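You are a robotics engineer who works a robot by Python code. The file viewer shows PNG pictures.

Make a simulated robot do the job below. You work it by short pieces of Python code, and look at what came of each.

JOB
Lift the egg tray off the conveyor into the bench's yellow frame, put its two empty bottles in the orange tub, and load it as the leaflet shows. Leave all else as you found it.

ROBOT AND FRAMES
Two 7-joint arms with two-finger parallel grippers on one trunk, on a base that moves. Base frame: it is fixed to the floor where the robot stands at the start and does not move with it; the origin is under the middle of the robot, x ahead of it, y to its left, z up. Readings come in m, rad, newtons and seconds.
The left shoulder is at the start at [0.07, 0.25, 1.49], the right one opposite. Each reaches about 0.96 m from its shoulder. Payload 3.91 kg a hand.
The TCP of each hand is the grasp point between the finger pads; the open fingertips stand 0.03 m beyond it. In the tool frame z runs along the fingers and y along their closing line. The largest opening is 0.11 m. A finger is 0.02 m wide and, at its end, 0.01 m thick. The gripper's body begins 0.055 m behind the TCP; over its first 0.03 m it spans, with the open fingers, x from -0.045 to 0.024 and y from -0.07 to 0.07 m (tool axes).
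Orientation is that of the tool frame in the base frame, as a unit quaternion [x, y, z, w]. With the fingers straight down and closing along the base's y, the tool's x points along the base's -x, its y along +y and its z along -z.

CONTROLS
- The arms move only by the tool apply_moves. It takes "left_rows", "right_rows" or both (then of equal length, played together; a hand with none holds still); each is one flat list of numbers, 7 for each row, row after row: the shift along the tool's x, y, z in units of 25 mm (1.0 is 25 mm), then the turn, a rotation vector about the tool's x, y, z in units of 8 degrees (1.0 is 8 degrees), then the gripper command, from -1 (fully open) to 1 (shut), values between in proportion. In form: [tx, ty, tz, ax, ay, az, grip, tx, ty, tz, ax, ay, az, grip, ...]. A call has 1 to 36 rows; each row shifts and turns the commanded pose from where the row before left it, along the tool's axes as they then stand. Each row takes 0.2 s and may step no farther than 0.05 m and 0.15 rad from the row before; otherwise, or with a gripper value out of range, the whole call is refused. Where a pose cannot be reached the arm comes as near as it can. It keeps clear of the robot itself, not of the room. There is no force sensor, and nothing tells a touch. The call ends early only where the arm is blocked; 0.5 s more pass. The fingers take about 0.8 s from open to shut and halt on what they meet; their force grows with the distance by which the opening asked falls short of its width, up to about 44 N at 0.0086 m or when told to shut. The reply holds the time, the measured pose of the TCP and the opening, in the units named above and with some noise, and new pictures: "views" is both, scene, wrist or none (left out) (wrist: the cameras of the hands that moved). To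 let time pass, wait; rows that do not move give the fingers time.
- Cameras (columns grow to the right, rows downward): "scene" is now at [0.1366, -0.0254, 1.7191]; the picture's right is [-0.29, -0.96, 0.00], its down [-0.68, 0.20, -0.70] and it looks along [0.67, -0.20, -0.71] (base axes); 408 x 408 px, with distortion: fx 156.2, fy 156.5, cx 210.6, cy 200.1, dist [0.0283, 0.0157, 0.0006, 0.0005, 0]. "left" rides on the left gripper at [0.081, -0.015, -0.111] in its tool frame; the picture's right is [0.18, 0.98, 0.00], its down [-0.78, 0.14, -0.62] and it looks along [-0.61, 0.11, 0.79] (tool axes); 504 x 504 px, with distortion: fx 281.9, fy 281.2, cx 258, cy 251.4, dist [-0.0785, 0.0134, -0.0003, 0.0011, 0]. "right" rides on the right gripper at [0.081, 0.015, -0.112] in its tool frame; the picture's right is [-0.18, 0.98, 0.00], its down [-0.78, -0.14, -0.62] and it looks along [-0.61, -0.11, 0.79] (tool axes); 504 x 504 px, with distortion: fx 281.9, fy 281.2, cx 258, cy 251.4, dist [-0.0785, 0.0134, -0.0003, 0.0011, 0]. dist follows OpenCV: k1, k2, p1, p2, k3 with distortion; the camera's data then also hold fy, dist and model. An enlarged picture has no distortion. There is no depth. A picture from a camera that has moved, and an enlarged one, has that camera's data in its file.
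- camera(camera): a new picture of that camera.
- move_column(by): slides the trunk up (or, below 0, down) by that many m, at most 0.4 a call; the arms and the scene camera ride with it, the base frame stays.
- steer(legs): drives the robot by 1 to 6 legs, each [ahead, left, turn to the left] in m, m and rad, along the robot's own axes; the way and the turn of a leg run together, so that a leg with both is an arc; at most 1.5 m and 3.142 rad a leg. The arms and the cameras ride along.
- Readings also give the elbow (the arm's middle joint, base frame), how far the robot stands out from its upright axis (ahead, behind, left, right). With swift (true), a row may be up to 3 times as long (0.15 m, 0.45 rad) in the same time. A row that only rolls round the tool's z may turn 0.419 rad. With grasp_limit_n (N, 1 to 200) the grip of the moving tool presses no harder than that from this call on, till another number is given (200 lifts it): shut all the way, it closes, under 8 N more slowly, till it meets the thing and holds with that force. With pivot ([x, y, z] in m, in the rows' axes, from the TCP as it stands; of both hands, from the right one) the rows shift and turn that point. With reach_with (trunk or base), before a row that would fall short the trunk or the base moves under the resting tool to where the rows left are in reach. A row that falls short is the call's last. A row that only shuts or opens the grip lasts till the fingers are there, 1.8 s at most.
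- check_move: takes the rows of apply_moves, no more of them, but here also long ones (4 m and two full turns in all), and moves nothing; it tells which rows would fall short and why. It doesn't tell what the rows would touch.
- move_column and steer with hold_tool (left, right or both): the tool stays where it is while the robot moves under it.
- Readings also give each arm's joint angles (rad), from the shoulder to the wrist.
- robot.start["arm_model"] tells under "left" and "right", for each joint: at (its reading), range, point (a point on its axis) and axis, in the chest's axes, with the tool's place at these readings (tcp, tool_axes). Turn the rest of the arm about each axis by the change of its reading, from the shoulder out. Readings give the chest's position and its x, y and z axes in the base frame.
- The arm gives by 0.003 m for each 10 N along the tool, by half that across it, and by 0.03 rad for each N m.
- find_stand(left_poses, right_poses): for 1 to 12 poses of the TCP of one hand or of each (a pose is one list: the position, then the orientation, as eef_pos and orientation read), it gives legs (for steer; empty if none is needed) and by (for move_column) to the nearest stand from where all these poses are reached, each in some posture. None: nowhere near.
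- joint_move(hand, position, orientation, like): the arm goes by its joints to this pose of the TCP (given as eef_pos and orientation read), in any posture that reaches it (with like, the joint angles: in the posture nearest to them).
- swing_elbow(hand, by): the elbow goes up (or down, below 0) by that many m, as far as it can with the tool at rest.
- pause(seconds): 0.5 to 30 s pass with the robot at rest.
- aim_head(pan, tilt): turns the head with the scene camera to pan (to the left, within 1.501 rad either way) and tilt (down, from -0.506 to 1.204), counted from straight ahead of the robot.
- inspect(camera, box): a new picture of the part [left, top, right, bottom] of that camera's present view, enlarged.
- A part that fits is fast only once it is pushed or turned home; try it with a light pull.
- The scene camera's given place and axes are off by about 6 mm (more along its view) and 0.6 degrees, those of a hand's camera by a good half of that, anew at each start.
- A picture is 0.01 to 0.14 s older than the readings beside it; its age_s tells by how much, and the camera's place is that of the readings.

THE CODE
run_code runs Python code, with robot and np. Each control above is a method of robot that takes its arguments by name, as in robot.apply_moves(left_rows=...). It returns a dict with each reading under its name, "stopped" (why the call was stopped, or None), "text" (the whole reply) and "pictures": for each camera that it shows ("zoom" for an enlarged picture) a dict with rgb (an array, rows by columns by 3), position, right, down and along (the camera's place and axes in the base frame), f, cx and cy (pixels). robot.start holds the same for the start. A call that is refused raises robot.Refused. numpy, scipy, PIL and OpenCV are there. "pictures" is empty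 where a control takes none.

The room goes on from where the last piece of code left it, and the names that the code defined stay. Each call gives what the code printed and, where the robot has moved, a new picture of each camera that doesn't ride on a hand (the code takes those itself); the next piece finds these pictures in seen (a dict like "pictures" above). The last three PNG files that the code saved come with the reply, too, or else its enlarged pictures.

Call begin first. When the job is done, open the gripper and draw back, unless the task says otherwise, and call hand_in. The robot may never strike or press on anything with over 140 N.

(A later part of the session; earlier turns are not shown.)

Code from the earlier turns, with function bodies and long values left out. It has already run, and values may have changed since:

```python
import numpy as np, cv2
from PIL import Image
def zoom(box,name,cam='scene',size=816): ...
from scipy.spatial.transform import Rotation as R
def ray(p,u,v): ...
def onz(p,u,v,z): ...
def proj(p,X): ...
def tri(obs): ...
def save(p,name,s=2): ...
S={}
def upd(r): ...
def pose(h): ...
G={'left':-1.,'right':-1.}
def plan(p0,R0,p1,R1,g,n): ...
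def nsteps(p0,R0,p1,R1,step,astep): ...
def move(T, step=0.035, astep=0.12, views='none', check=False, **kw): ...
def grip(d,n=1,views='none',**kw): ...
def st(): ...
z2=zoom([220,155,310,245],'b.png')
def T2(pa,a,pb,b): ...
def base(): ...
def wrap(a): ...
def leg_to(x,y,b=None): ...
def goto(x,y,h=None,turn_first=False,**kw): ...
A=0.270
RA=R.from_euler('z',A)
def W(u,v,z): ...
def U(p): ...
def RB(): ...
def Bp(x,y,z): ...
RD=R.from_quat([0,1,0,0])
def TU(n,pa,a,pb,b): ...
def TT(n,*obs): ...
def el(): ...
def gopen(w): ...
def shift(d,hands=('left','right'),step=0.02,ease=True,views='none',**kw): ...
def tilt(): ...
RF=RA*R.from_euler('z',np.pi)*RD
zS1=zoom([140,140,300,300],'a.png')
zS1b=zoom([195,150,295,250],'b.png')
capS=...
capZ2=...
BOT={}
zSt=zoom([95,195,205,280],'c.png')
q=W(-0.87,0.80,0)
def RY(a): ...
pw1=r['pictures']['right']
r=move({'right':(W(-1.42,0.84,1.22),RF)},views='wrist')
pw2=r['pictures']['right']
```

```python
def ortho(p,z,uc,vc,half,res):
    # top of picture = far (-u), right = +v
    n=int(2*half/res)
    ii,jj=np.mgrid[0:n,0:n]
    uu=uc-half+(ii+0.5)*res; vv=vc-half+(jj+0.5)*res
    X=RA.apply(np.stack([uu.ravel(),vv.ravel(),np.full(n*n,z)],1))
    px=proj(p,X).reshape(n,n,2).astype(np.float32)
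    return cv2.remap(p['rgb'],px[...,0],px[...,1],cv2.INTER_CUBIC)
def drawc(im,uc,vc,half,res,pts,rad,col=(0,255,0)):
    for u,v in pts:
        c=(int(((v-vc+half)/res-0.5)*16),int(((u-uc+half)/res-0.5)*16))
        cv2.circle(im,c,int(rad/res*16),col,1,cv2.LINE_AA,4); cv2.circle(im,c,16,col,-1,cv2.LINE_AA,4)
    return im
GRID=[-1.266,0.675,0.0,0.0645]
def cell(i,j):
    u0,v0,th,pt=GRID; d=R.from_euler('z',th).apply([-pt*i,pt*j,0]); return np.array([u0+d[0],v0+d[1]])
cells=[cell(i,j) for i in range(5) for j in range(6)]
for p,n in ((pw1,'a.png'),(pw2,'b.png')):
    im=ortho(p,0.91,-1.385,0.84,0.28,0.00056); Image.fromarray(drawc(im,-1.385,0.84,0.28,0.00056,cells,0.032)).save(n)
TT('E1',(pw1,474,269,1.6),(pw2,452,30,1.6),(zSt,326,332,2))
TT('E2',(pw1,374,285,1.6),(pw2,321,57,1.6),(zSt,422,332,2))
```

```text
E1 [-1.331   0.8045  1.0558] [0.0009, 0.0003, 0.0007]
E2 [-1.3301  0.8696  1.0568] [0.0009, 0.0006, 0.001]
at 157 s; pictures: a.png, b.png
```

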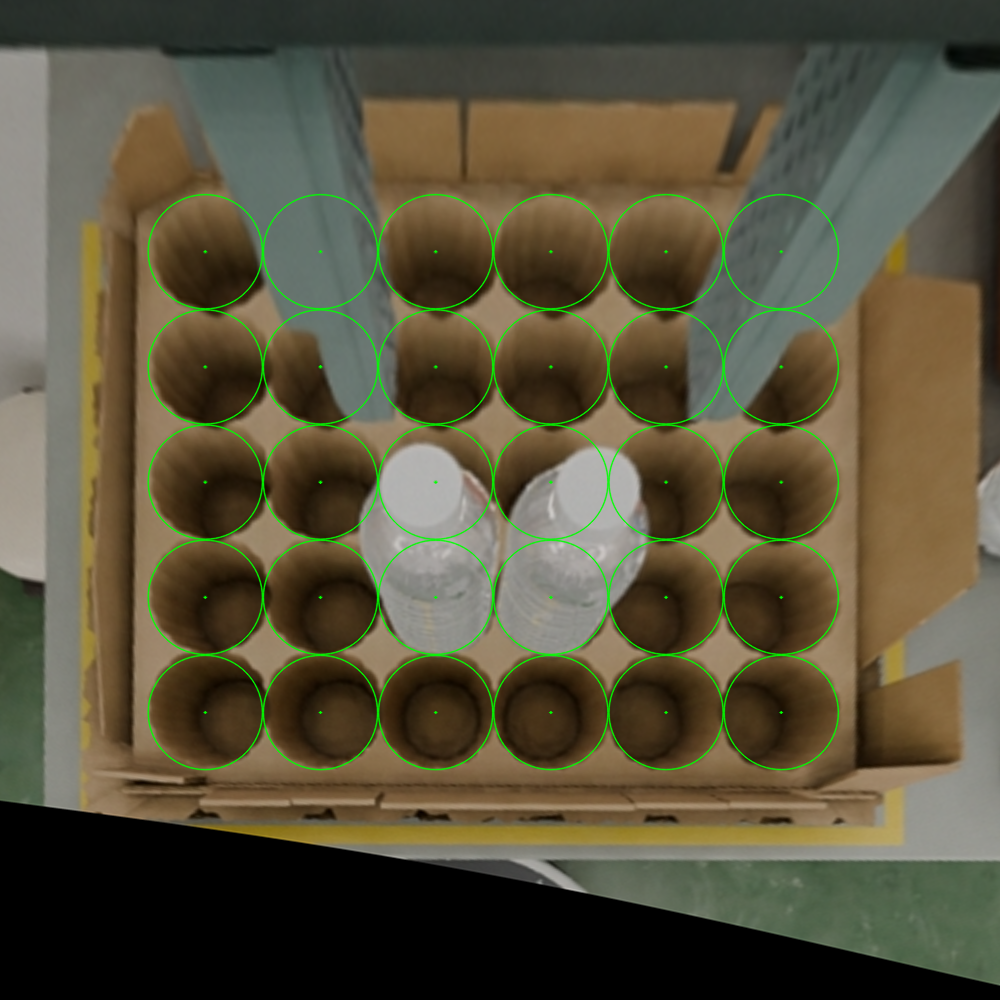

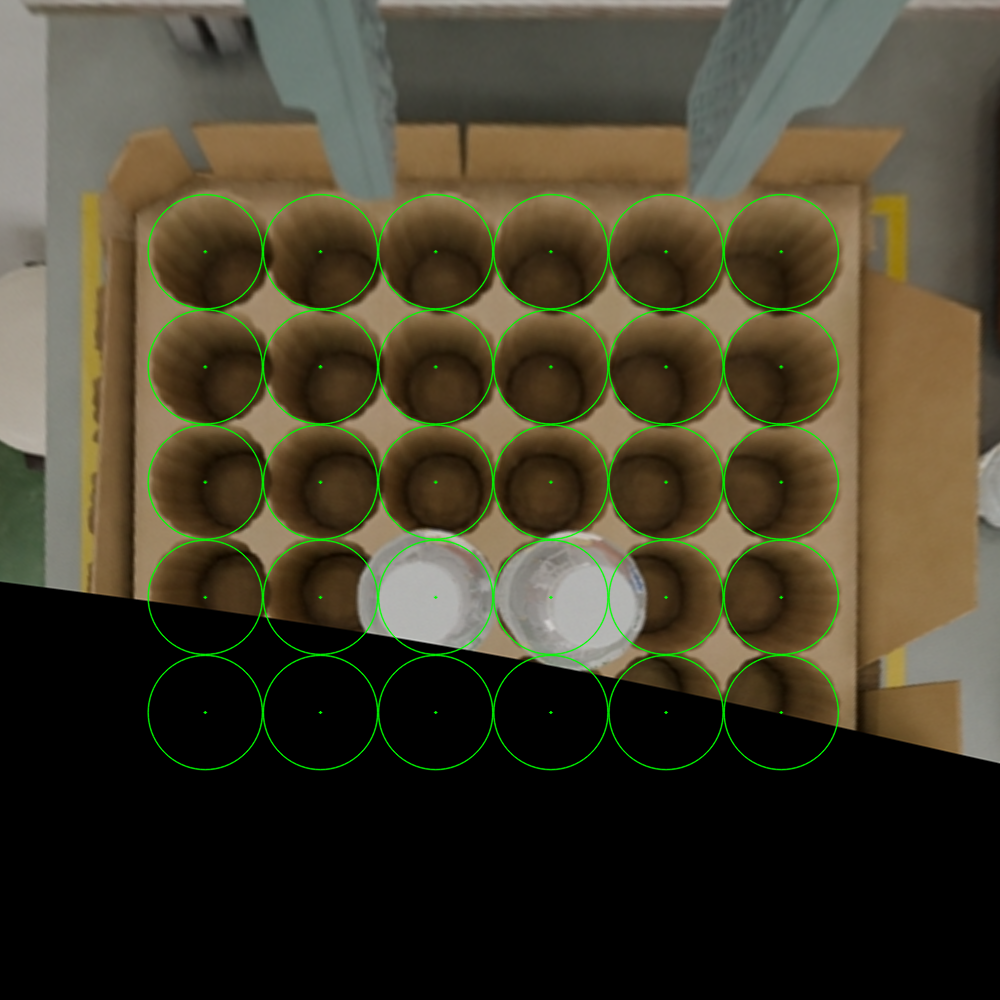

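```python
from scipy import ndimage as ndi
def zoomat(X,half=60,cam='right'):
    p=robot.camera(camera=cam)['pictures'][cam]
    c=proj(p,X)[0]; n=p['rgb'].shape[0]
    x0=int(np.clip(c[0]-half,0,n-2*half)); y0=int(np.clip(c[1]-half,0,n-2*half))
    return robot.inspect(camera=cam,box=[x0,y0,x0+2*half,y0+2*half])['pictures']['zoom']
def findcap(u,v,z,name='cap.png',p=None,rr=(0.0135,0.0160)):
    if p is None: p=zoomat(W(u,v,z))
    half,res=0.04,0.0002
    im=ortho(p,z,u,v,half,res)
    f=cv2.GaussianBlur(im.astype(np.float32),(0,0),1.5)
    cu=U(p['position']); a0=np.arctan2(u-cu[0],v-cu[1])
    ang=a0+np.radians(np.linspace(-100,100,50))
    offs=np.arange(-50,51,1.0); I,J=np.meshgrid(offs,offs,indexing='ij'); best=(-1,)
    for rad in np.arange(rr[0],rr[1]+1e-6,0.00025):
        sc=0
        for ch in range(3):
            def smp(q): return ndi.map_coordinates(f[...,ch],[199.5+I[...,None]+q*np.sin(ang),199.5+J[...,None]+q*np.cos(ang)],order=1)
            sc=sc+(smp(rad/res+2)-smp(rad/res-2))**2
        sc=np.sqrt(np.sqrt(sc)).mean(-1); k=np.unravel_index(sc.argmax(),sc.shape)
        if sc[k]>best[0]: best=(sc[k],u+offs[k[0]]*res,v+offs[k[1]]*res,rad)
    drawc(im,u,v,half,res,[best[1:3]],best[3],(255,0,0)); Image.fromarray(im).save(name)
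    print('cap',np.round(best,4),'d',np.round([best[1]-u,best[2]-v],4))
    return np.array(best[1:3])
def goR(u,v,z,Rr=None,step=0.035,fine=False,**kw):
    Rr=RF if Rr is None else Rr
    r=move({'right':(W(u,v,z),Rr)},step=step,**kw)
    if fine:
        for i in range(2):
            p,Q=pose('right')
            if np.linalg.norm(p-W(u,v,z))>0.0013 or (Q.inv()*Rr).magnitude()>0.005: r=move({'right':(W(u,v,z),Rr)},step=step,**kw)
    return r
def where(): p,Q=pose('right'); print('tcp',U(p),'z-axis',U(Q.apply([0,0,1])),'open',S['right_opening'])
G['right']=gopen(0.046)
goR(-1.33,0.869,1.125,fine=True); where()
c=findcap(-1.33,0.869,1.056)
save(robot.camera(camera='right')['pictures']['right'],'a.png',1.6)
```

```text
tcp [-1.3303  0.8688  1.1262] z-axis [ 0.  0. -1.] open 0.046
cap [10.3525 -1.3312  0.8698  0.0152] d [-0.0012  0.0008]
at 159 s; pictures: scene, cap.png, a.png
```

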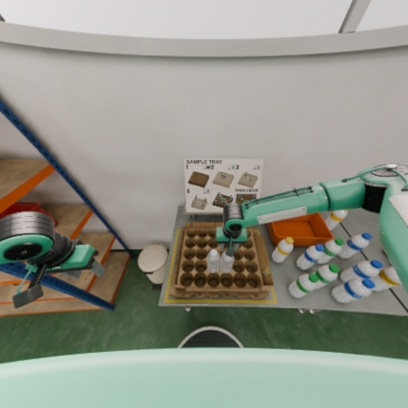

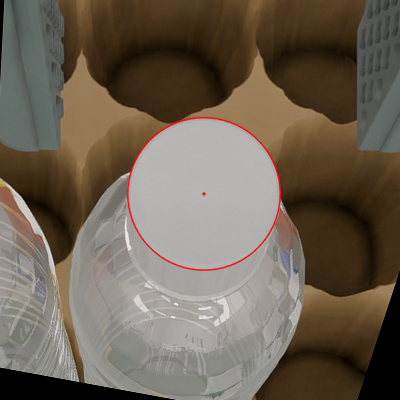

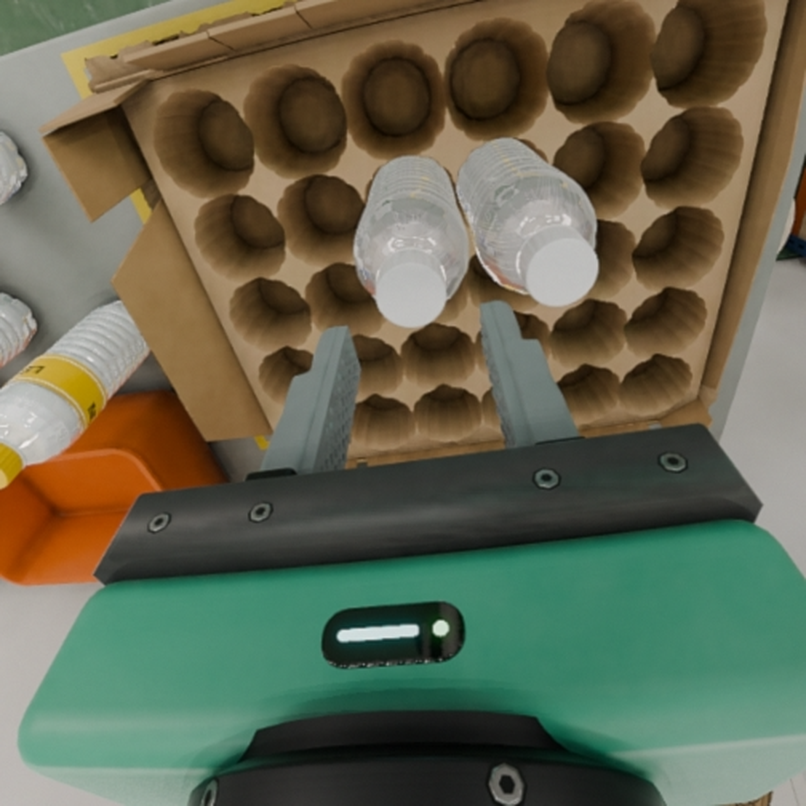

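```python
goR(c[0],c[1],1.069,step=0.02,fine=True); where()
r=grip({'right':1},grasp_limit_n=25,views='wrist'); where()
save(r['pictures']['right'],'a.png',1.6)
r=shift([0,0,0.03],hands=('right',),step=0.012,views='wrist'); where()
save(r['pictures']['right'],'b.png',1.6)
zoom([160,205,290,315],'c.png')
```

```text
tcp [-1.3328  0.8703  1.0691] z-axis [ 0.0054 -0.0048 -1.    ] open 0.046
{'right': 0.0302}
tcp [-1.3329  0.8707  1.0692] z-axis [ 0.004  -0.0005 -1.    ] open 0.0302
tcp [-1.331   0.8712  1.1004] z-axis [ 0.002  -0.0003 -1.    ] open 0.0302
at 164 s; pictures: scene, a.png, b.png, c.png
```

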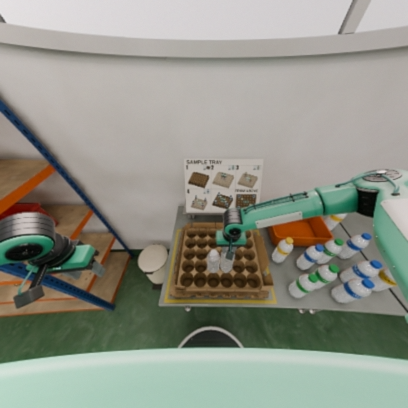

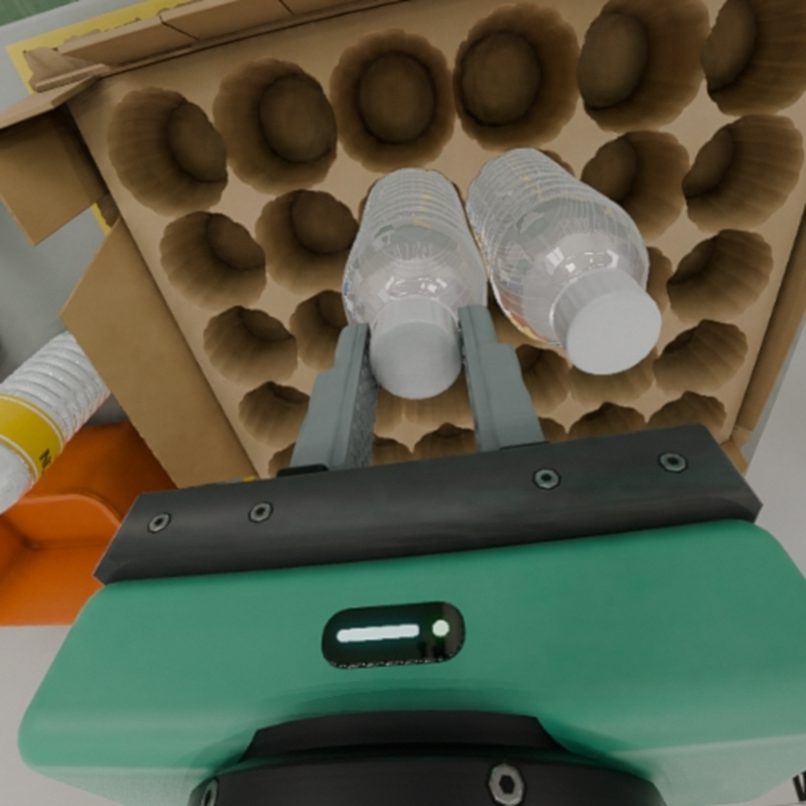

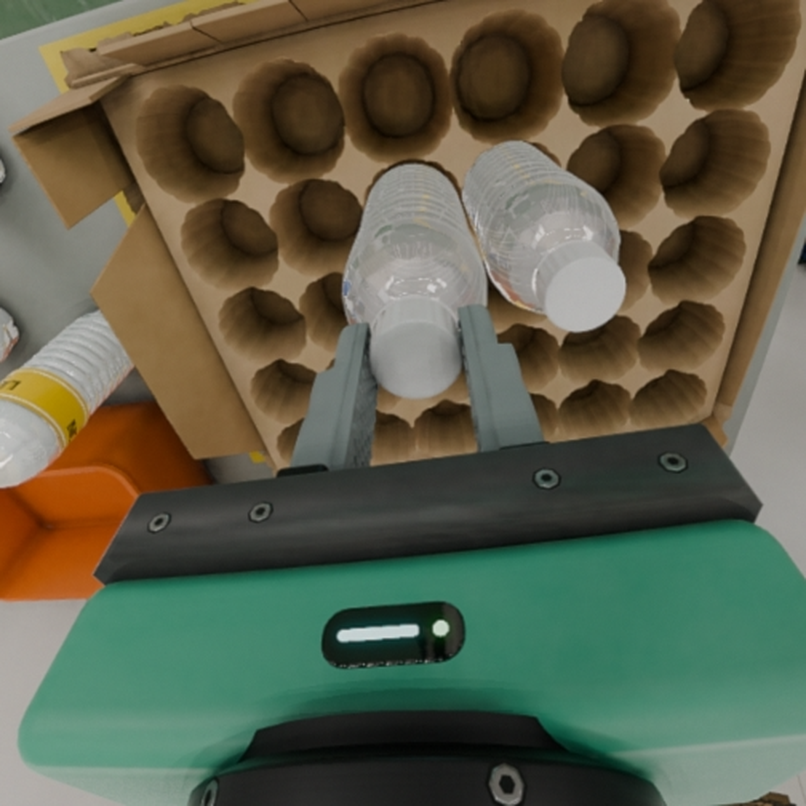

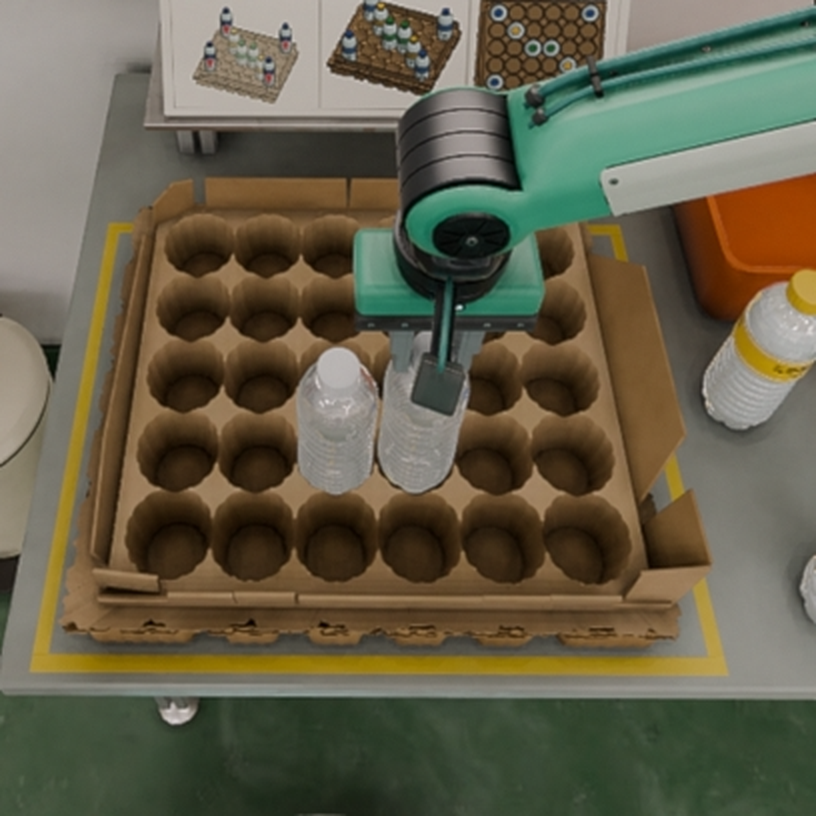

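```python
goR(c[0],c[1],1.305)
goR(-1.555,1.37,1.305,views='wrist'); where(); el()
r=goR(-1.555,1.37,1.13,views='wrist'); where(); el()
pw3=r['pictures']['right']; save(pw3,'a.png',1.6)
zU=zoom([255,195,335,275],'b.png')
```

```text
tcp [-1.5552  1.3704  1.303 ] z-axis [ 0.  0. -1.] open 0.0302
elbows [-0.9545  0.1444  1.4922] [-1.1783  1.3671  1.5249] tcp [-1.1892  0.4337  1.25  ] [-1.5552  1.3704  1.303 ] chest 1.4968
tcp [-1.5548  1.3687  1.1305] z-axis [ 0.  0. -1.] open 0.0302
elbows [-0.9567  0.147   1.4915] [-1.2035  1.3479  1.4483] tcp [-1.1895  0.4351  1.2488] [-1.5548  1.3687  1.1305] chest 1.4969
at 172 s; pictures: scene, a.png, b.png
```

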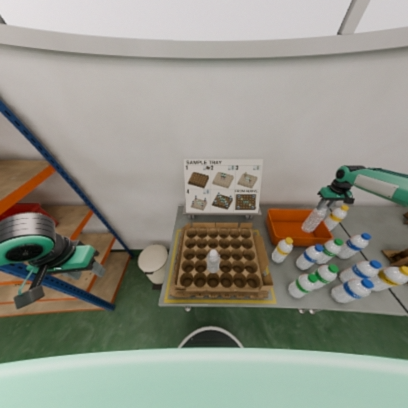

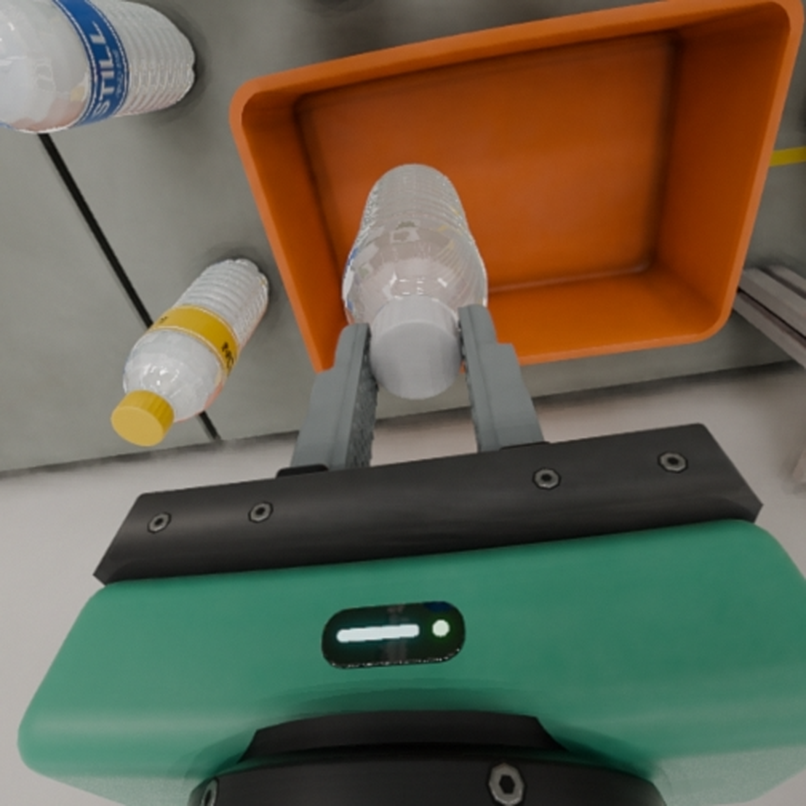

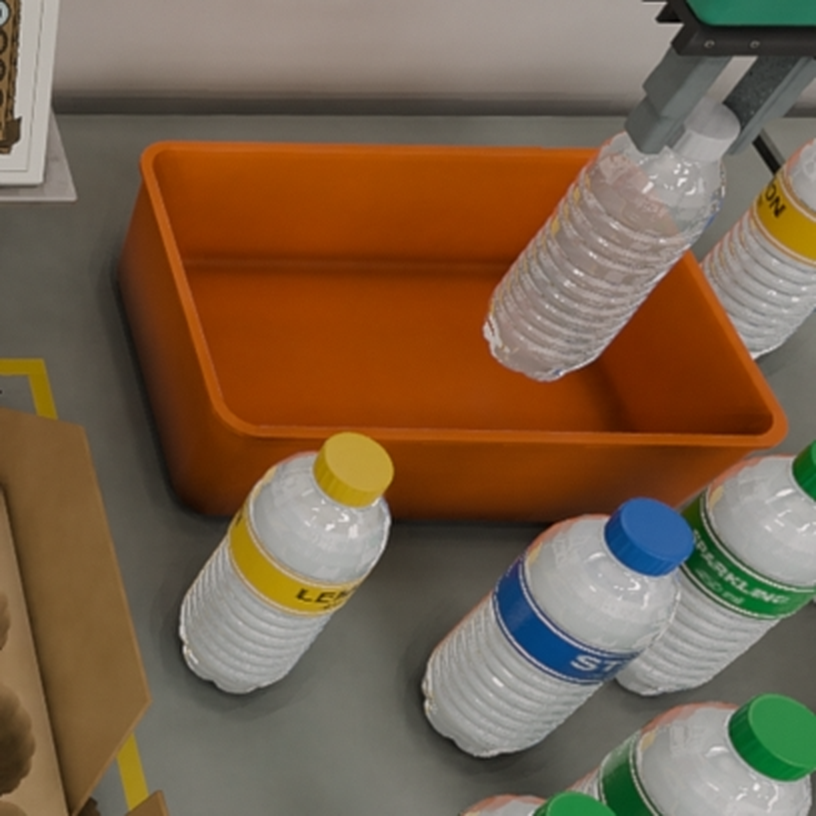

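```python
goR(-1.56,1.365,1.078,step=0.02); where()
for i in range(3):
    shift([0,0,-0.003],hands=('right',),step=0.004); where()
r=grip({'right':gopen(0.046)},n=2,views='wrist'); where()
goR(-1.56,1.365,1.13,step=0.025)
c_=findcap(-1.56,1.365,1.058)
zoom([255,195,335,275],'b.png')
```

```text
tcp [-1.5597  1.365   1.0769] z-axis [ 0.  0. -1.] open 0.0302
tcp [-1.5604  1.3642  1.0752] z-axis [ 0.  0. -1.] open 0.0302
tcp [-1.559   1.3651  1.0708] z-axis [ 0.  0. -1.] open 0.0302
tcp [-1.5589  1.365   1.0688] z-axis [ 0.  0. -1.] open 0.0302
{'right': 0.0457}
tcp [-1.5593  1.3652  1.0688] z-axis [ 0.0023  0.0017 -1.    ] open 0.0457
cap [11.2888 -1.5586  1.3616  0.015 ] d [ 0.0014 -0.0034]
at 178 s; pictures: scene, cap.png, b.png
```

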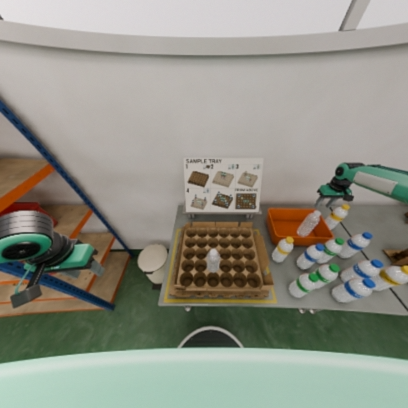

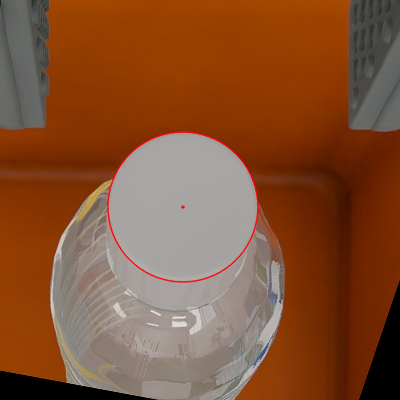

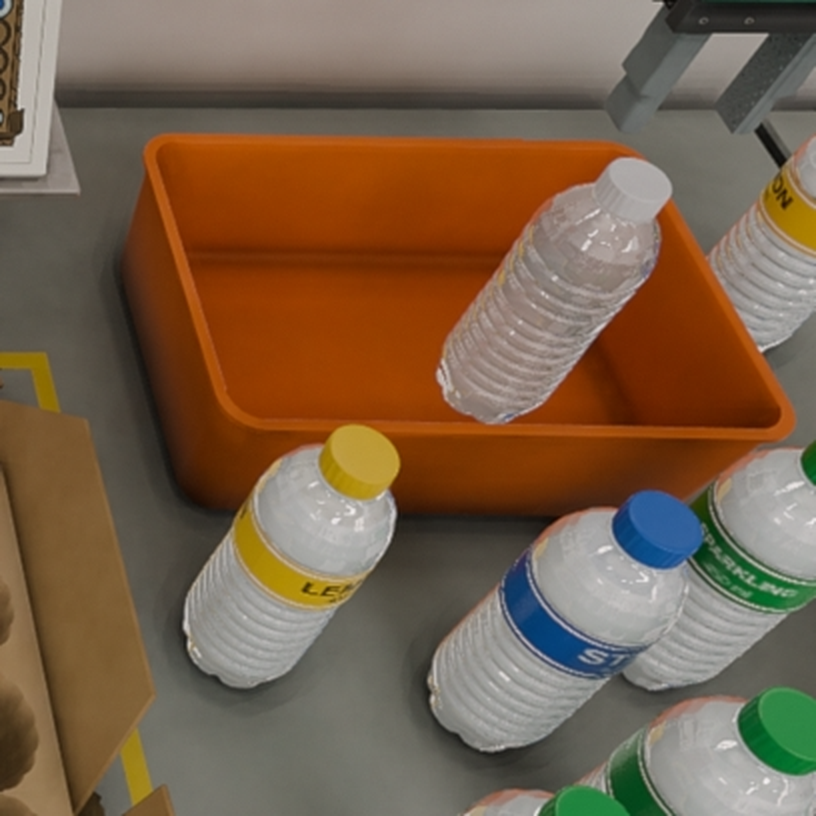

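```python
def pick(u,v,zt,lim=200,name='cap.png'):
    G['right']=gopen(0.046)
    p=U(pose('right')[0])
    if p[2]<1.15: goR(p[0],p[1],1.16)
    goR(u,v,1.16,step=0.045)
    goR(u,v,zt+0.07,fine=True)
    c=findcap(u,v,zt,name)
    assert np.hypot(c[0]-u,c[1]-v)<0.0085
    goR(c[0],c[1],zt+0.012,step=0.02,fine=True); where()
    r=grip({'right':1},grasp_limit_n=lim); where()
    assert 0.026<S['right_opening']<0.034
    off=c-U(pose('right')[0])[:2]
    r=shift([0,0,0.03],hands=('right',),step=0.015)
    goR(c[0],c[1],1.305,step=0.04); where()
    return off
pick(-1.331,0.8045,1.056,25)
goR(-1.56,1.26,1.305,step=0.04)
goR(-1.56,1.26,1.10); goR(-1.56,1.26,1.069,step=0.01); where()
r=grip({'right':gopen(0.046)},n=2); where()
goR(-1.56,1.26,1.16,step=0.025)
zoom([255,195,335,275],'b.png')
```

```text
off right [-0.0001  0.0014  0.004 ] 0.008
cap [10.2475 -1.3324  0.8037  0.0152] d [-0.0014 -0.0008]
tcp [-1.3317  0.8041  1.0679] z-axis [ 0.002  -0.0003 -1.    ] open 0.0457
{'right': 0.0309}
tcp [-1.3315  0.8039  1.0682] z-axis [ 0.0008  0.0059 -1.    ] open 0.0309
tcp [-1.3298  0.8054  1.3047] z-axis [-0.0003 -0.002  -1.    ] open 0.031
tcp [-1.5609  1.2633  1.0708] z-axis [ 0.0003  0.002  -1.    ] open 0.031
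{'right': 0.0459}
tcp [-1.5613  1.2631  1.0707] z-axis [ 0.0003  0.002  -1.    ] open 0.0459
at 200 s; pictures: scene, cap.png, b.png
```

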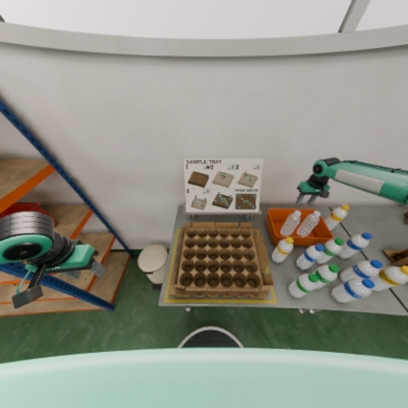

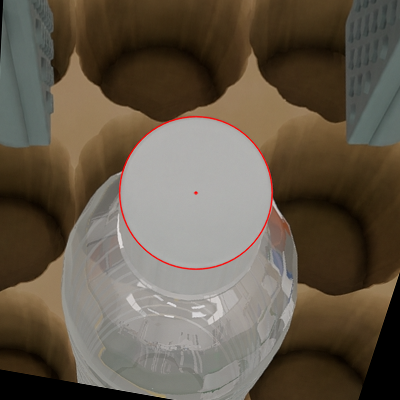

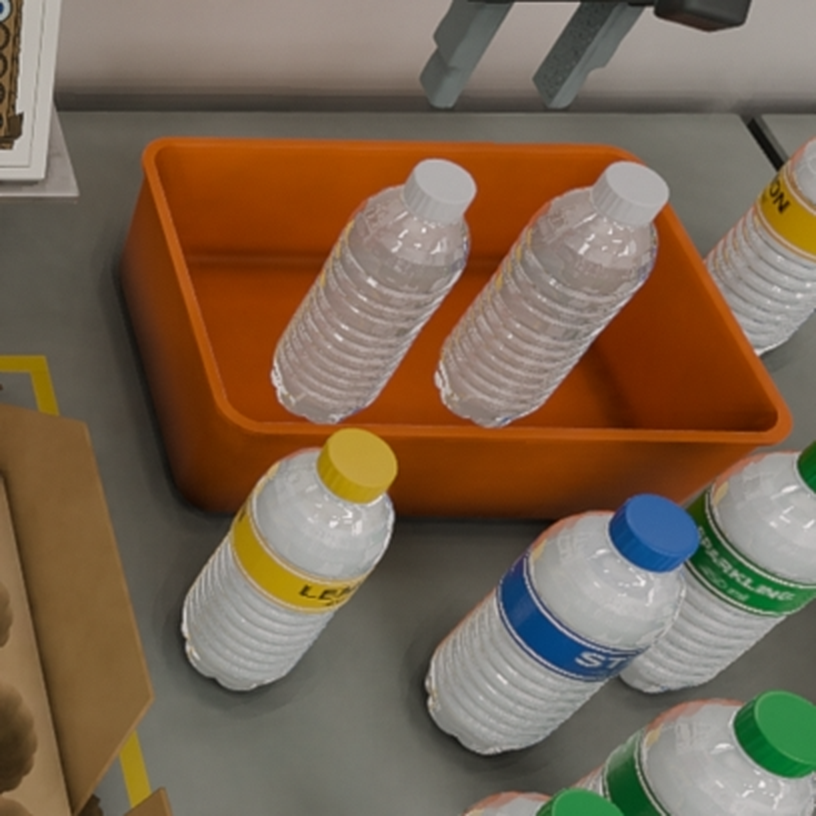

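```python
def align(i,j,name='a.png'):
    c=cell(i,j); t=U(pose('right')[0]); zb=t[2]-0.216
    p=zoomat(W(c[0],c[1],0.92),half=90)
    half,res=0.11,0.0004
    a=drawc(ortho(p,0.91,c[0],c[1],half,res),c[0],c[1],half,res,[cell(a,b) for a in range(5) for b in range(6)],0.032)
    b=drawc(ortho(p,zb+0.022,c[0],c[1],half,res),c[0],c[1],half,res,[c],0.030,(255,0,0))
    Image.fromarray(np.hstack([a,b])).save(name)
    return p
off=pick(BOT['G1'][0],BOT['G1'][1],1.054); print(off)
cc=cell(2,2)
goR(cc[0],cc[1],1.305,step=0.035)
goR(cc[0],cc[1],1.145,fine=True); where()
align(2,2)
zoom([175,205,275,305],'b.png')
```

```text
cap [ 6.8914 -1.2346  1.1985  0.0148] d [ 0.0008 -0.0028]
tcp [-1.2356  1.1978  1.0672] z-axis [-0.0017  0.0023 -1.    ] open 0.0459
{'right': 0.0296}
tcp [-1.236   1.1981  1.0669] z-axis [ 0.  0. -1.] open 0.0296
tcp [-1.2358  1.198   1.3042] z-axis [ 0.0014 -0.0042 -1.    ] open 0.0294
[0.0014 0.0004]
tcp [-1.3946  0.8032  1.1449] z-axis [ 0.0082  0.0009 -1.    ] open 0.0294
at 217 s; pictures: scene, cap.png, a.png, b.png
```

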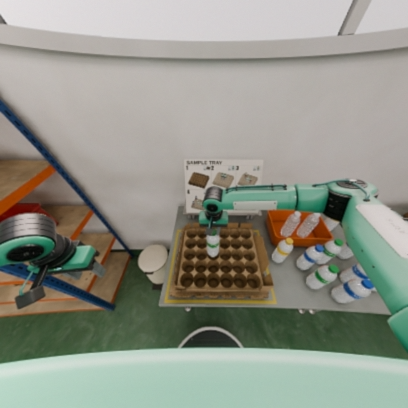

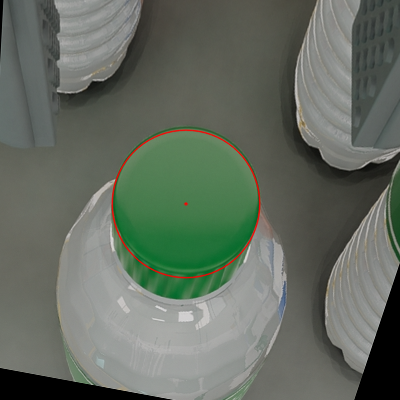

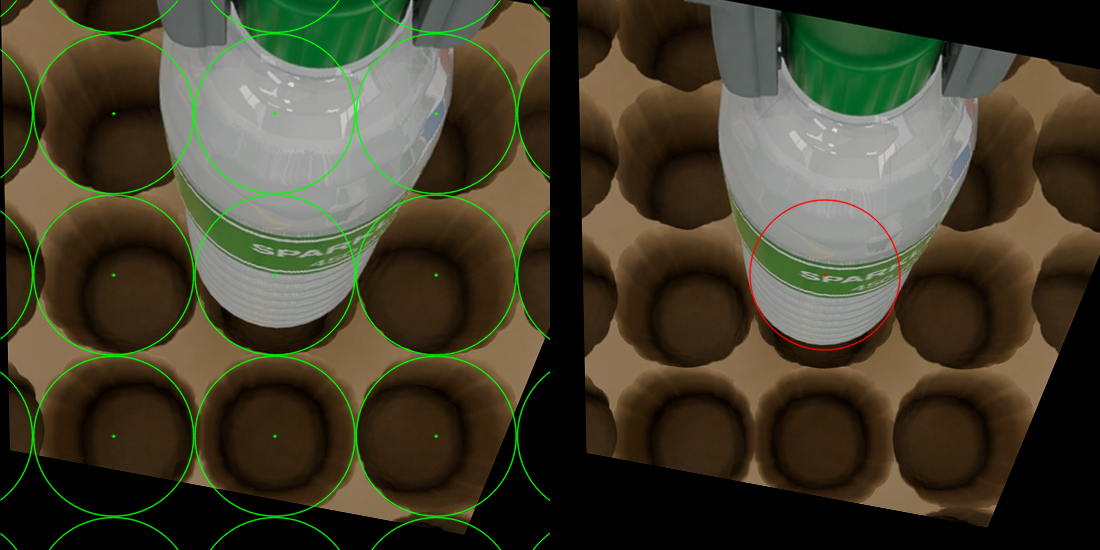

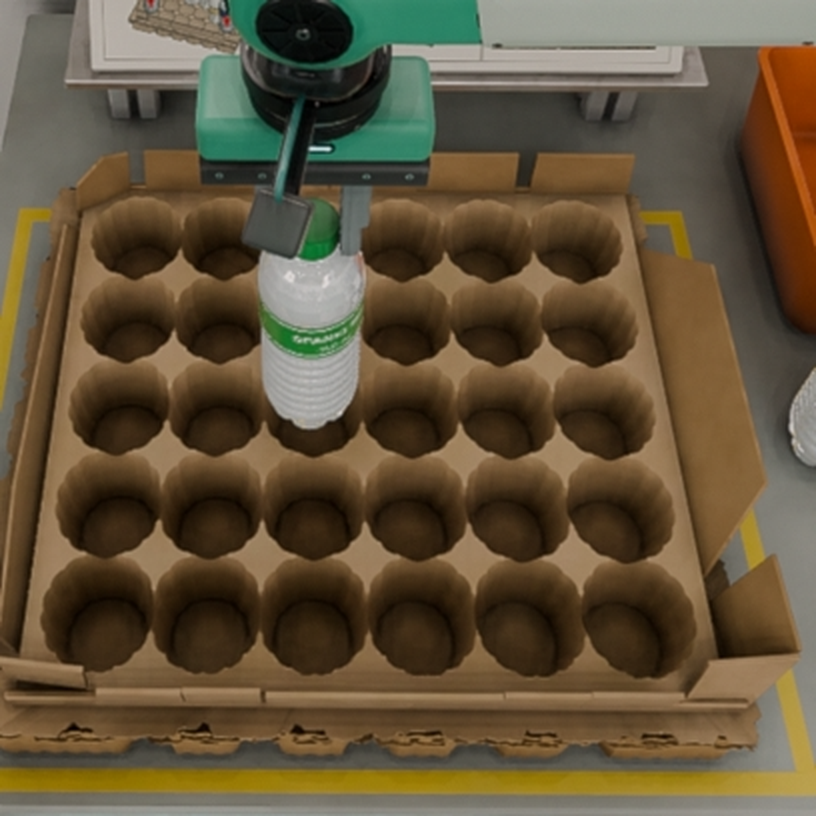

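```python
def insert(i,j):
    cc=cell(i,j)
    for z,stp in ((1.11,0.012),(1.085,0.01),(1.068,0.008)):
        r=goR(cc[0],cc[1],z,step=stp); where()
        assert not r.get('stopped') and abs(U(pose('right')[0])[2]-z)<0.004
def release(i,j,name='cap2.png'):
    cc=cell(i,j)
    grip({'right':gopen(0.046)},n=2); where()
    shift([0,0,0.058],hands=('right',),step=0.025)
    return findcap(cc[0],cc[1],1.056,name)
insert(2,2)
save(robot.camera(camera='right')['pictures']['right'],'a.png',1.6)
release(2,2)
zoom([175,205,275,305],'b.png')
```

```text
tcp [-1.3953  0.8059  1.1088] z-axis [-0.004   0.0005 -1.    ] open 0.0294
tcp [-1.3953  0.8052  1.0852] z-axis [-0.0045 -0.0034 -1.    ] open 0.0294
off right [ 0.0011 -0.001   0.0042] 0.005
tcp [-1.3942  0.8028  1.0722] z-axis [-0.004   0.0005 -1.    ] open 0.0294
Traceback (most recent call last):
  File "code44", line 12, in <module>
    insert(2,2)
    ~~~~~~^^^^^
  File "code44", line 6, in insert
    assert not r.get('stopped') and abs(U(pose('right')[0])[2]-z)<0.004
           ^^^^^^^^^^^^^^^^^^^^^^^^^^^^^^^^^^^^^^^^^^^^^^^^^^^^^^^^^^^^
AssertionError
at 220 s; pictures: scene
```

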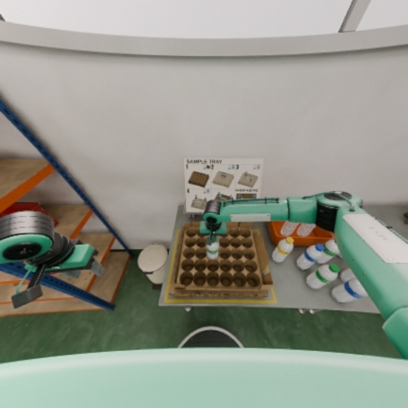

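```python
pa=robot.camera(camera='right')['pictures']['right']; save(pa,'a.png',1.6)
c=release(2,2)
cc=cell(2,2)
def capheight(u,v,z=1.056,zh=1.16):
    obs=[]
    for du in (-0.05,0.05):
        goR(u+du,v,zh); p=zoomat(W(u,v,z)); c=findcap(u,v,z,'tmp.png',p=p); obs.append((p,*proj(p,W(c[0],c[1],z))[0]))
    X,e=tri(obs); print('cap3d',U(X),e); return U(X)
capheight(cc[0],cc[1])
zoom([175,205,275,305],'b.png')
```

```text
{'right': 0.0454}
tcp [-1.3957  0.8026  1.0682] z-axis [ 0.0042  0.0015 -1.    ] open 0.0454
cap [ 8.0892 -1.3998  0.8036  0.0152] d [-0.0048 -0.0004]
cap [11.1228 -1.3984  0.8024  0.0152] d [-0.0034 -0.0016]
cap [ 8.2469 -1.4002  0.804   0.0152] d [-0.0052  0.    ]
cap3d [-1.3978  0.8029  1.0598] [0.0008, 0.0008]
at 224 s; pictures: scene, cap2.png, tmp.png, b.png
```

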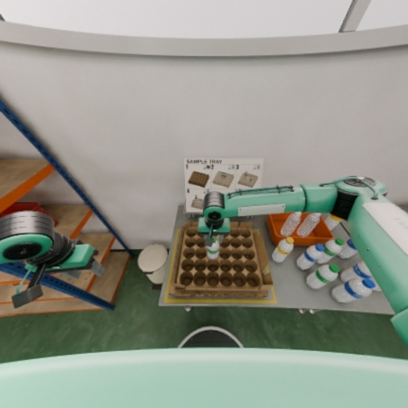

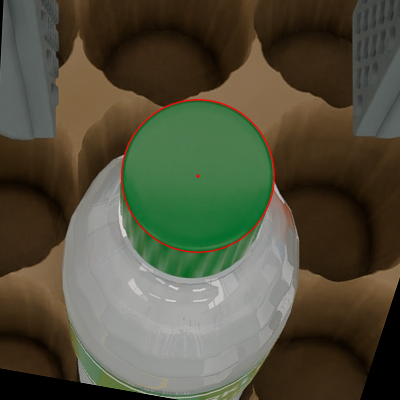

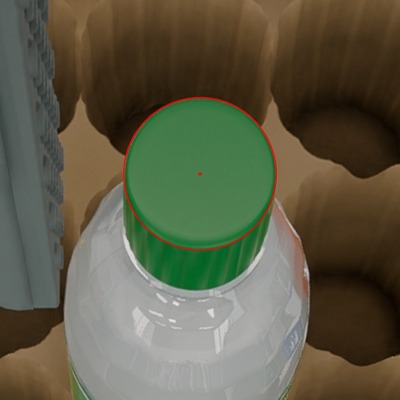

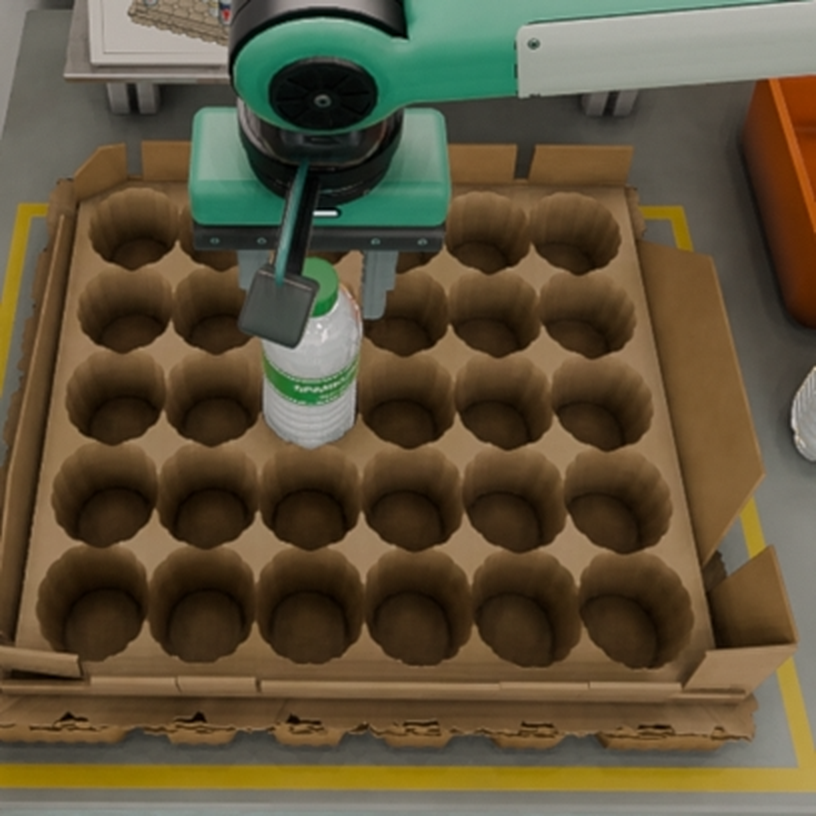

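```python
def fitgrid(p,update=True):
    # match deck diamonds between cells
    half,res=0.26,0.0005; uc,vc=-1.395,0.836
    im=ortho(p,0.91,uc,vc,half,res).astype(np.float32)
    g=cv2.GaussianBlur(im.mean(2),(0,0),1.5)
    brown=((im[...,0]-im[...,2])>0.22*im[...,0])&(im[...,0]>im[...,1]*1.08)&(im[...,0]<im[...,1]*1.7)&(im[...,0]>15)
    brown=ndi.binary_erosion(brown,iterations=14)
    ang=np.radians(np.concatenate([np.arange(25,66,5)+90*k for k in range(4)]))
    C=np.array([cell(a,b) for a in range(5) for b in range(6)])
    D=np.stack([np.cos(ang),np.sin(ang)],1)
    P=(C[:,None]+0.0325*D[None]).reshape(-1,2); N=np.tile(D,(30,1))
    def px(P): return [(P[:,0]-uc+half)/res-0.5,(P[:,1]-vc+half)/res-0.5]
    ok=ndi.map_coordinates(brown.astype(float),px(P),order=0)>0.5
    P,N=P[ok],N[ok]; best=(-1e9,)
    for du in np.arange(-0.006,0.0061,0.0005):
        for dv in np.arange(-0.006,0.0061,0.0005):
            Q=P+[du,dv]
            d=ndi.map_coordinates(g,px(Q+0.0012*N),order=1)-ndi.map_coordinates(g,px(Q-0.0012*N),order=1)
            s=np.clip(d,-8,8).mean()
            if s>best[0]: best=(s,du,dv)
    print('grid fit',np.round(best,4),len(P))
    return np.array(best[1:])
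print(fitgrid(pw1),fitgrid(pw2))
off=pick(BOT['G2'][0],BOT['G2'][1]-0.002,1.054); print(off)
cc=cell(2,3)
goR(cc[0],cc[1]+0.01,1.305,step=0.035)
goR(cc[0],cc[1],1.285,fine=True); where()
fitgrid(robot.camera(camera='right')['pictures']['right'])
align(2,3)
```

```text
grid fit [6.9281 0.0005 0.001 ] 685
grid fit [7.25  0.002 0.002] 680
[0.0005 0.001 ] [0.002 0.002]
off right [-0.0035 -0.0023 -0.002 ] 0.005
cap [ 7.7075 -1.2756  1.2987  0.015 ] d [-0.0004 -0.0014]
tcp [-1.275   1.2981  1.0636] z-axis [-0.0003 -0.002  -1.    ] open 0.0454
{'right': 0.0294}
tcp [-1.276   1.2989  1.0645] z-axis [ 0.0023  0.0017 -1.    ] open 0.0294
tcp [-1.2756  1.298   1.3054] z-axis [-0.0017  0.0023 -1.    ] open 0.0294
[ 0.0003 -0.0002]
tcp [-1.3943  0.8681  1.2856] z-axis [-0.002   0.0003 -1.    ] open 0.0294
grid fit [ 7.171  -0.0025 -0.0005] 547
at 241 s; pictures: scene, cap.png, a.png
```

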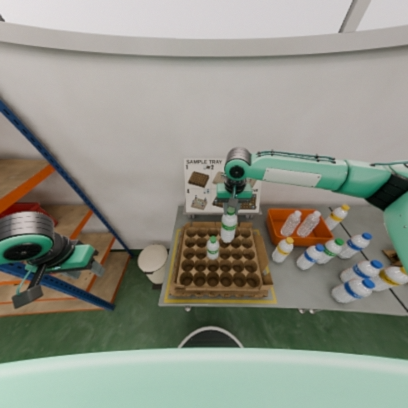

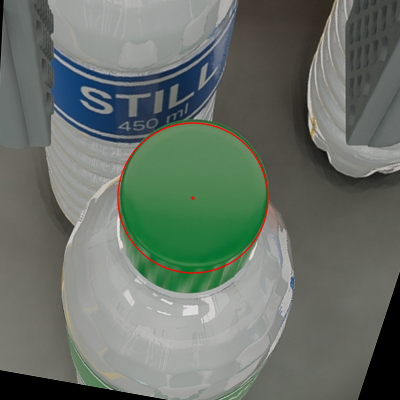

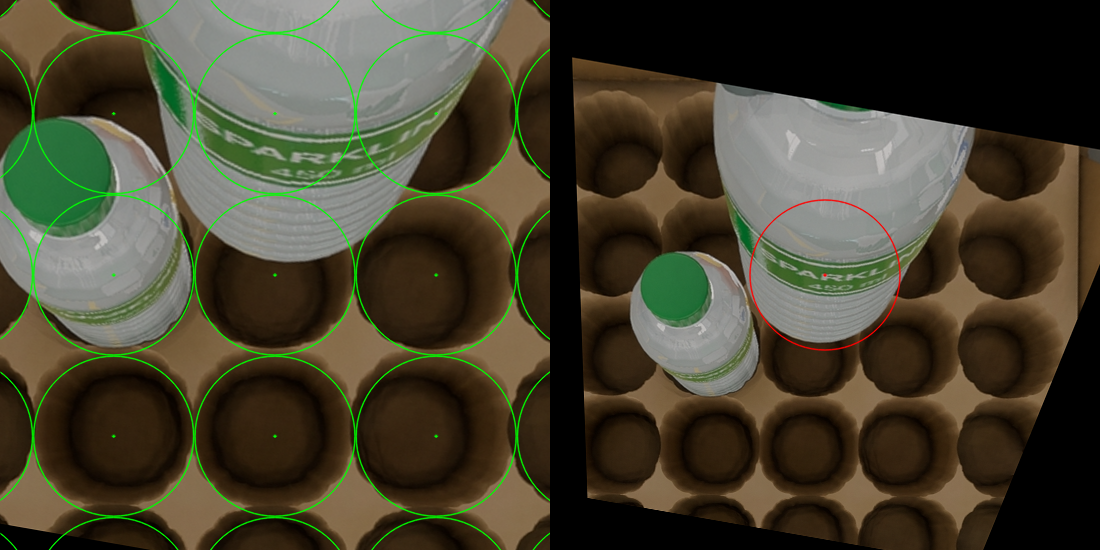

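```python
GRID[0]=-1.268; GRID[1]=0.6748
def insert(i,j,zg,du=0.001,dv=0.0):
    cc=cell(i,j)+[du,dv]
    goR(cc[0],cc[1],1.14,step=0.025,fine=True); where()
    for z,stp in ((1.09,0.012),(zg+0.0035,0.008)):
        r=goR(cc[0],cc[1],z,step=stp); where()
        assert not r.get('stopped') and abs(U(pose('right')[0])[2]-z)<0.006
def release(i,j,name='cap2.png'):
    cc=cell(i,j)
    grip({'right':gopen(0.044)},n=2); where()
    shift([0,0,0.058],hands=('right',),step=0.025)
    return findcap(cc[0],cc[1],1.059,name)
insert(2,3,1.0645,dv=0.001)
release(2,3)
r=goR(-1.36,0.836,1.22,views='wrist'); fitgrid(r['pictures']['right']); save(r['pictures']['right'],'a.png',1.6)
```

```text
tcp [-1.3969  0.8691  1.1405] z-axis [-0.002   0.0003 -1.    ] open 0.0294
tcp [-1.3975  0.8682  1.091 ] z-axis [ 0.0042  0.0015 -1.    ] open 0.0294
tcp [-1.3955  0.8689  1.0705] z-axis [-0.004   0.0005 -1.    ] open 0.0295
{'right': 0.0445}
tcp [-1.395   0.8688  1.0656] z-axis [-0.002   0.0003 -1.    ] open 0.0445
cap [ 8.3396 -1.3974  0.8693  0.015 ] d [-0.0004  0.001 ]
grid fit [ 7.1141 -0.001  -0.001 ] 737
at 249 s; pictures: scene, cap2.png, a.png
```

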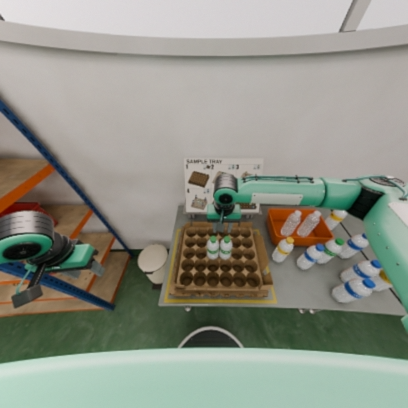

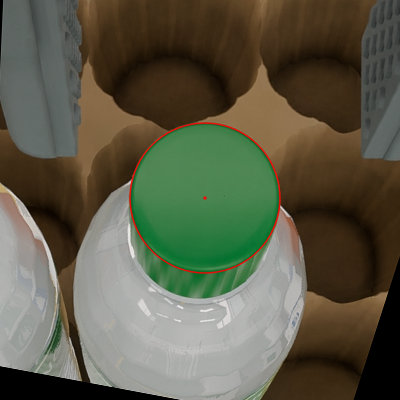

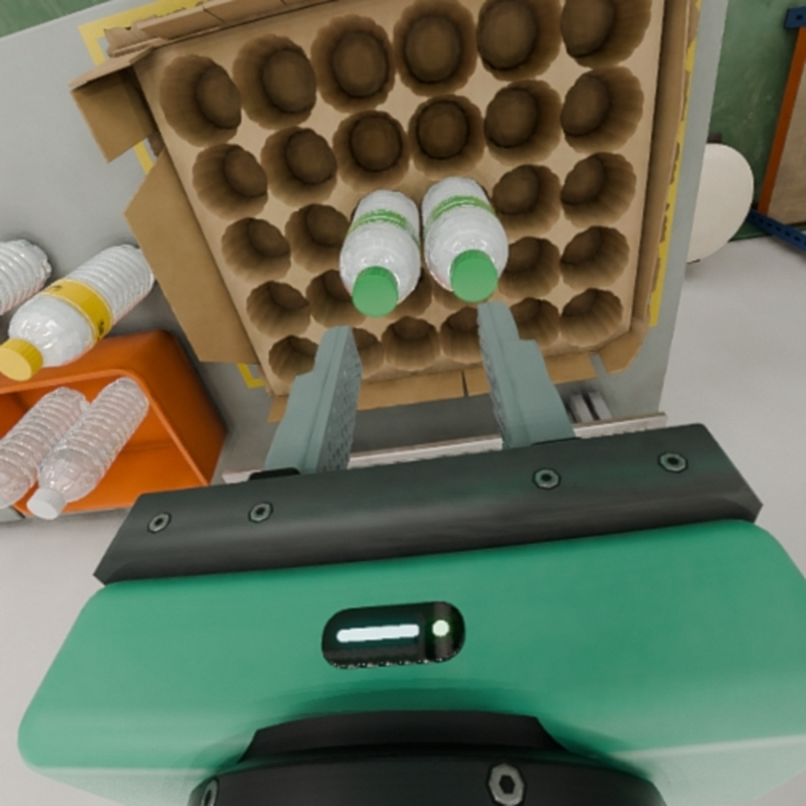

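```python
GRID[0]=-1.2685; GRID[1]=0.6745
ZG={}
def fetch(k,i,j):
    global zg
    G['right']=gopen(0.046)
    u,v=BOT[k][0],BOT[k][1]-0.002; zt=1.054
    p=U(pose('right')[0])
    if p[2]<1.15: goR(p[0],p[1],1.16)
    goR(u,v,1.16,step=0.045)
    goR(u,v,zt+0.07,fine=True)
    c=findcap(u,v,zt,'cap.png',rr=(0.0147,0.0156))
    assert np.hypot(c[0]-u,c[1]-v)<0.0085
    goR(c[0],c[1],zt+0.012,step=0.02,fine=True)
    r=grip({'right':1},grasp_limit_n=200); where()
    assert 0.026<S['right_opening']<0.034
    zg=U(pose('right')[0])[2]
    r=shift([0,0,0.03],hands=('right',),step=0.015)
    goR(c[0],c[1],1.305,step=0.04)
    cc=cell(i,j)
    goR(cc[0],cc[1],1.305,step=0.035)
    goR(cc[0],cc[1],1.29,fine=True); where(); el()
    align(i,j)
print(move({'right':(W(*cell(4,0),1.07),RF)},check=True))
fetch('Y1',3,1)
```

```text
every row is in reach
cap [ 8.9511 -1.3985  1.1649  0.015 ] d [-0.0004  0.0002]
{'right': 0.0297}
tcp [-1.3988  1.1658  1.0672] z-axis [-0.0005 -0.004  -1.    ] open 0.0297
off right [0.0036 0.0024 0.002 ] 0.005
tcp [-1.4625  0.7399  1.2911] z-axis [ 0.0003  0.002  -1.    ] open 0.0297
elbows [-0.9567  0.1462  1.4861] [-1.3397  1.0922  1.4779] tcp [-1.191   0.4341  1.2485] [-1.4625  0.7399  1.2911] chest 1.4892
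at 265 s; pictures: scene, cap.png, a.png
```

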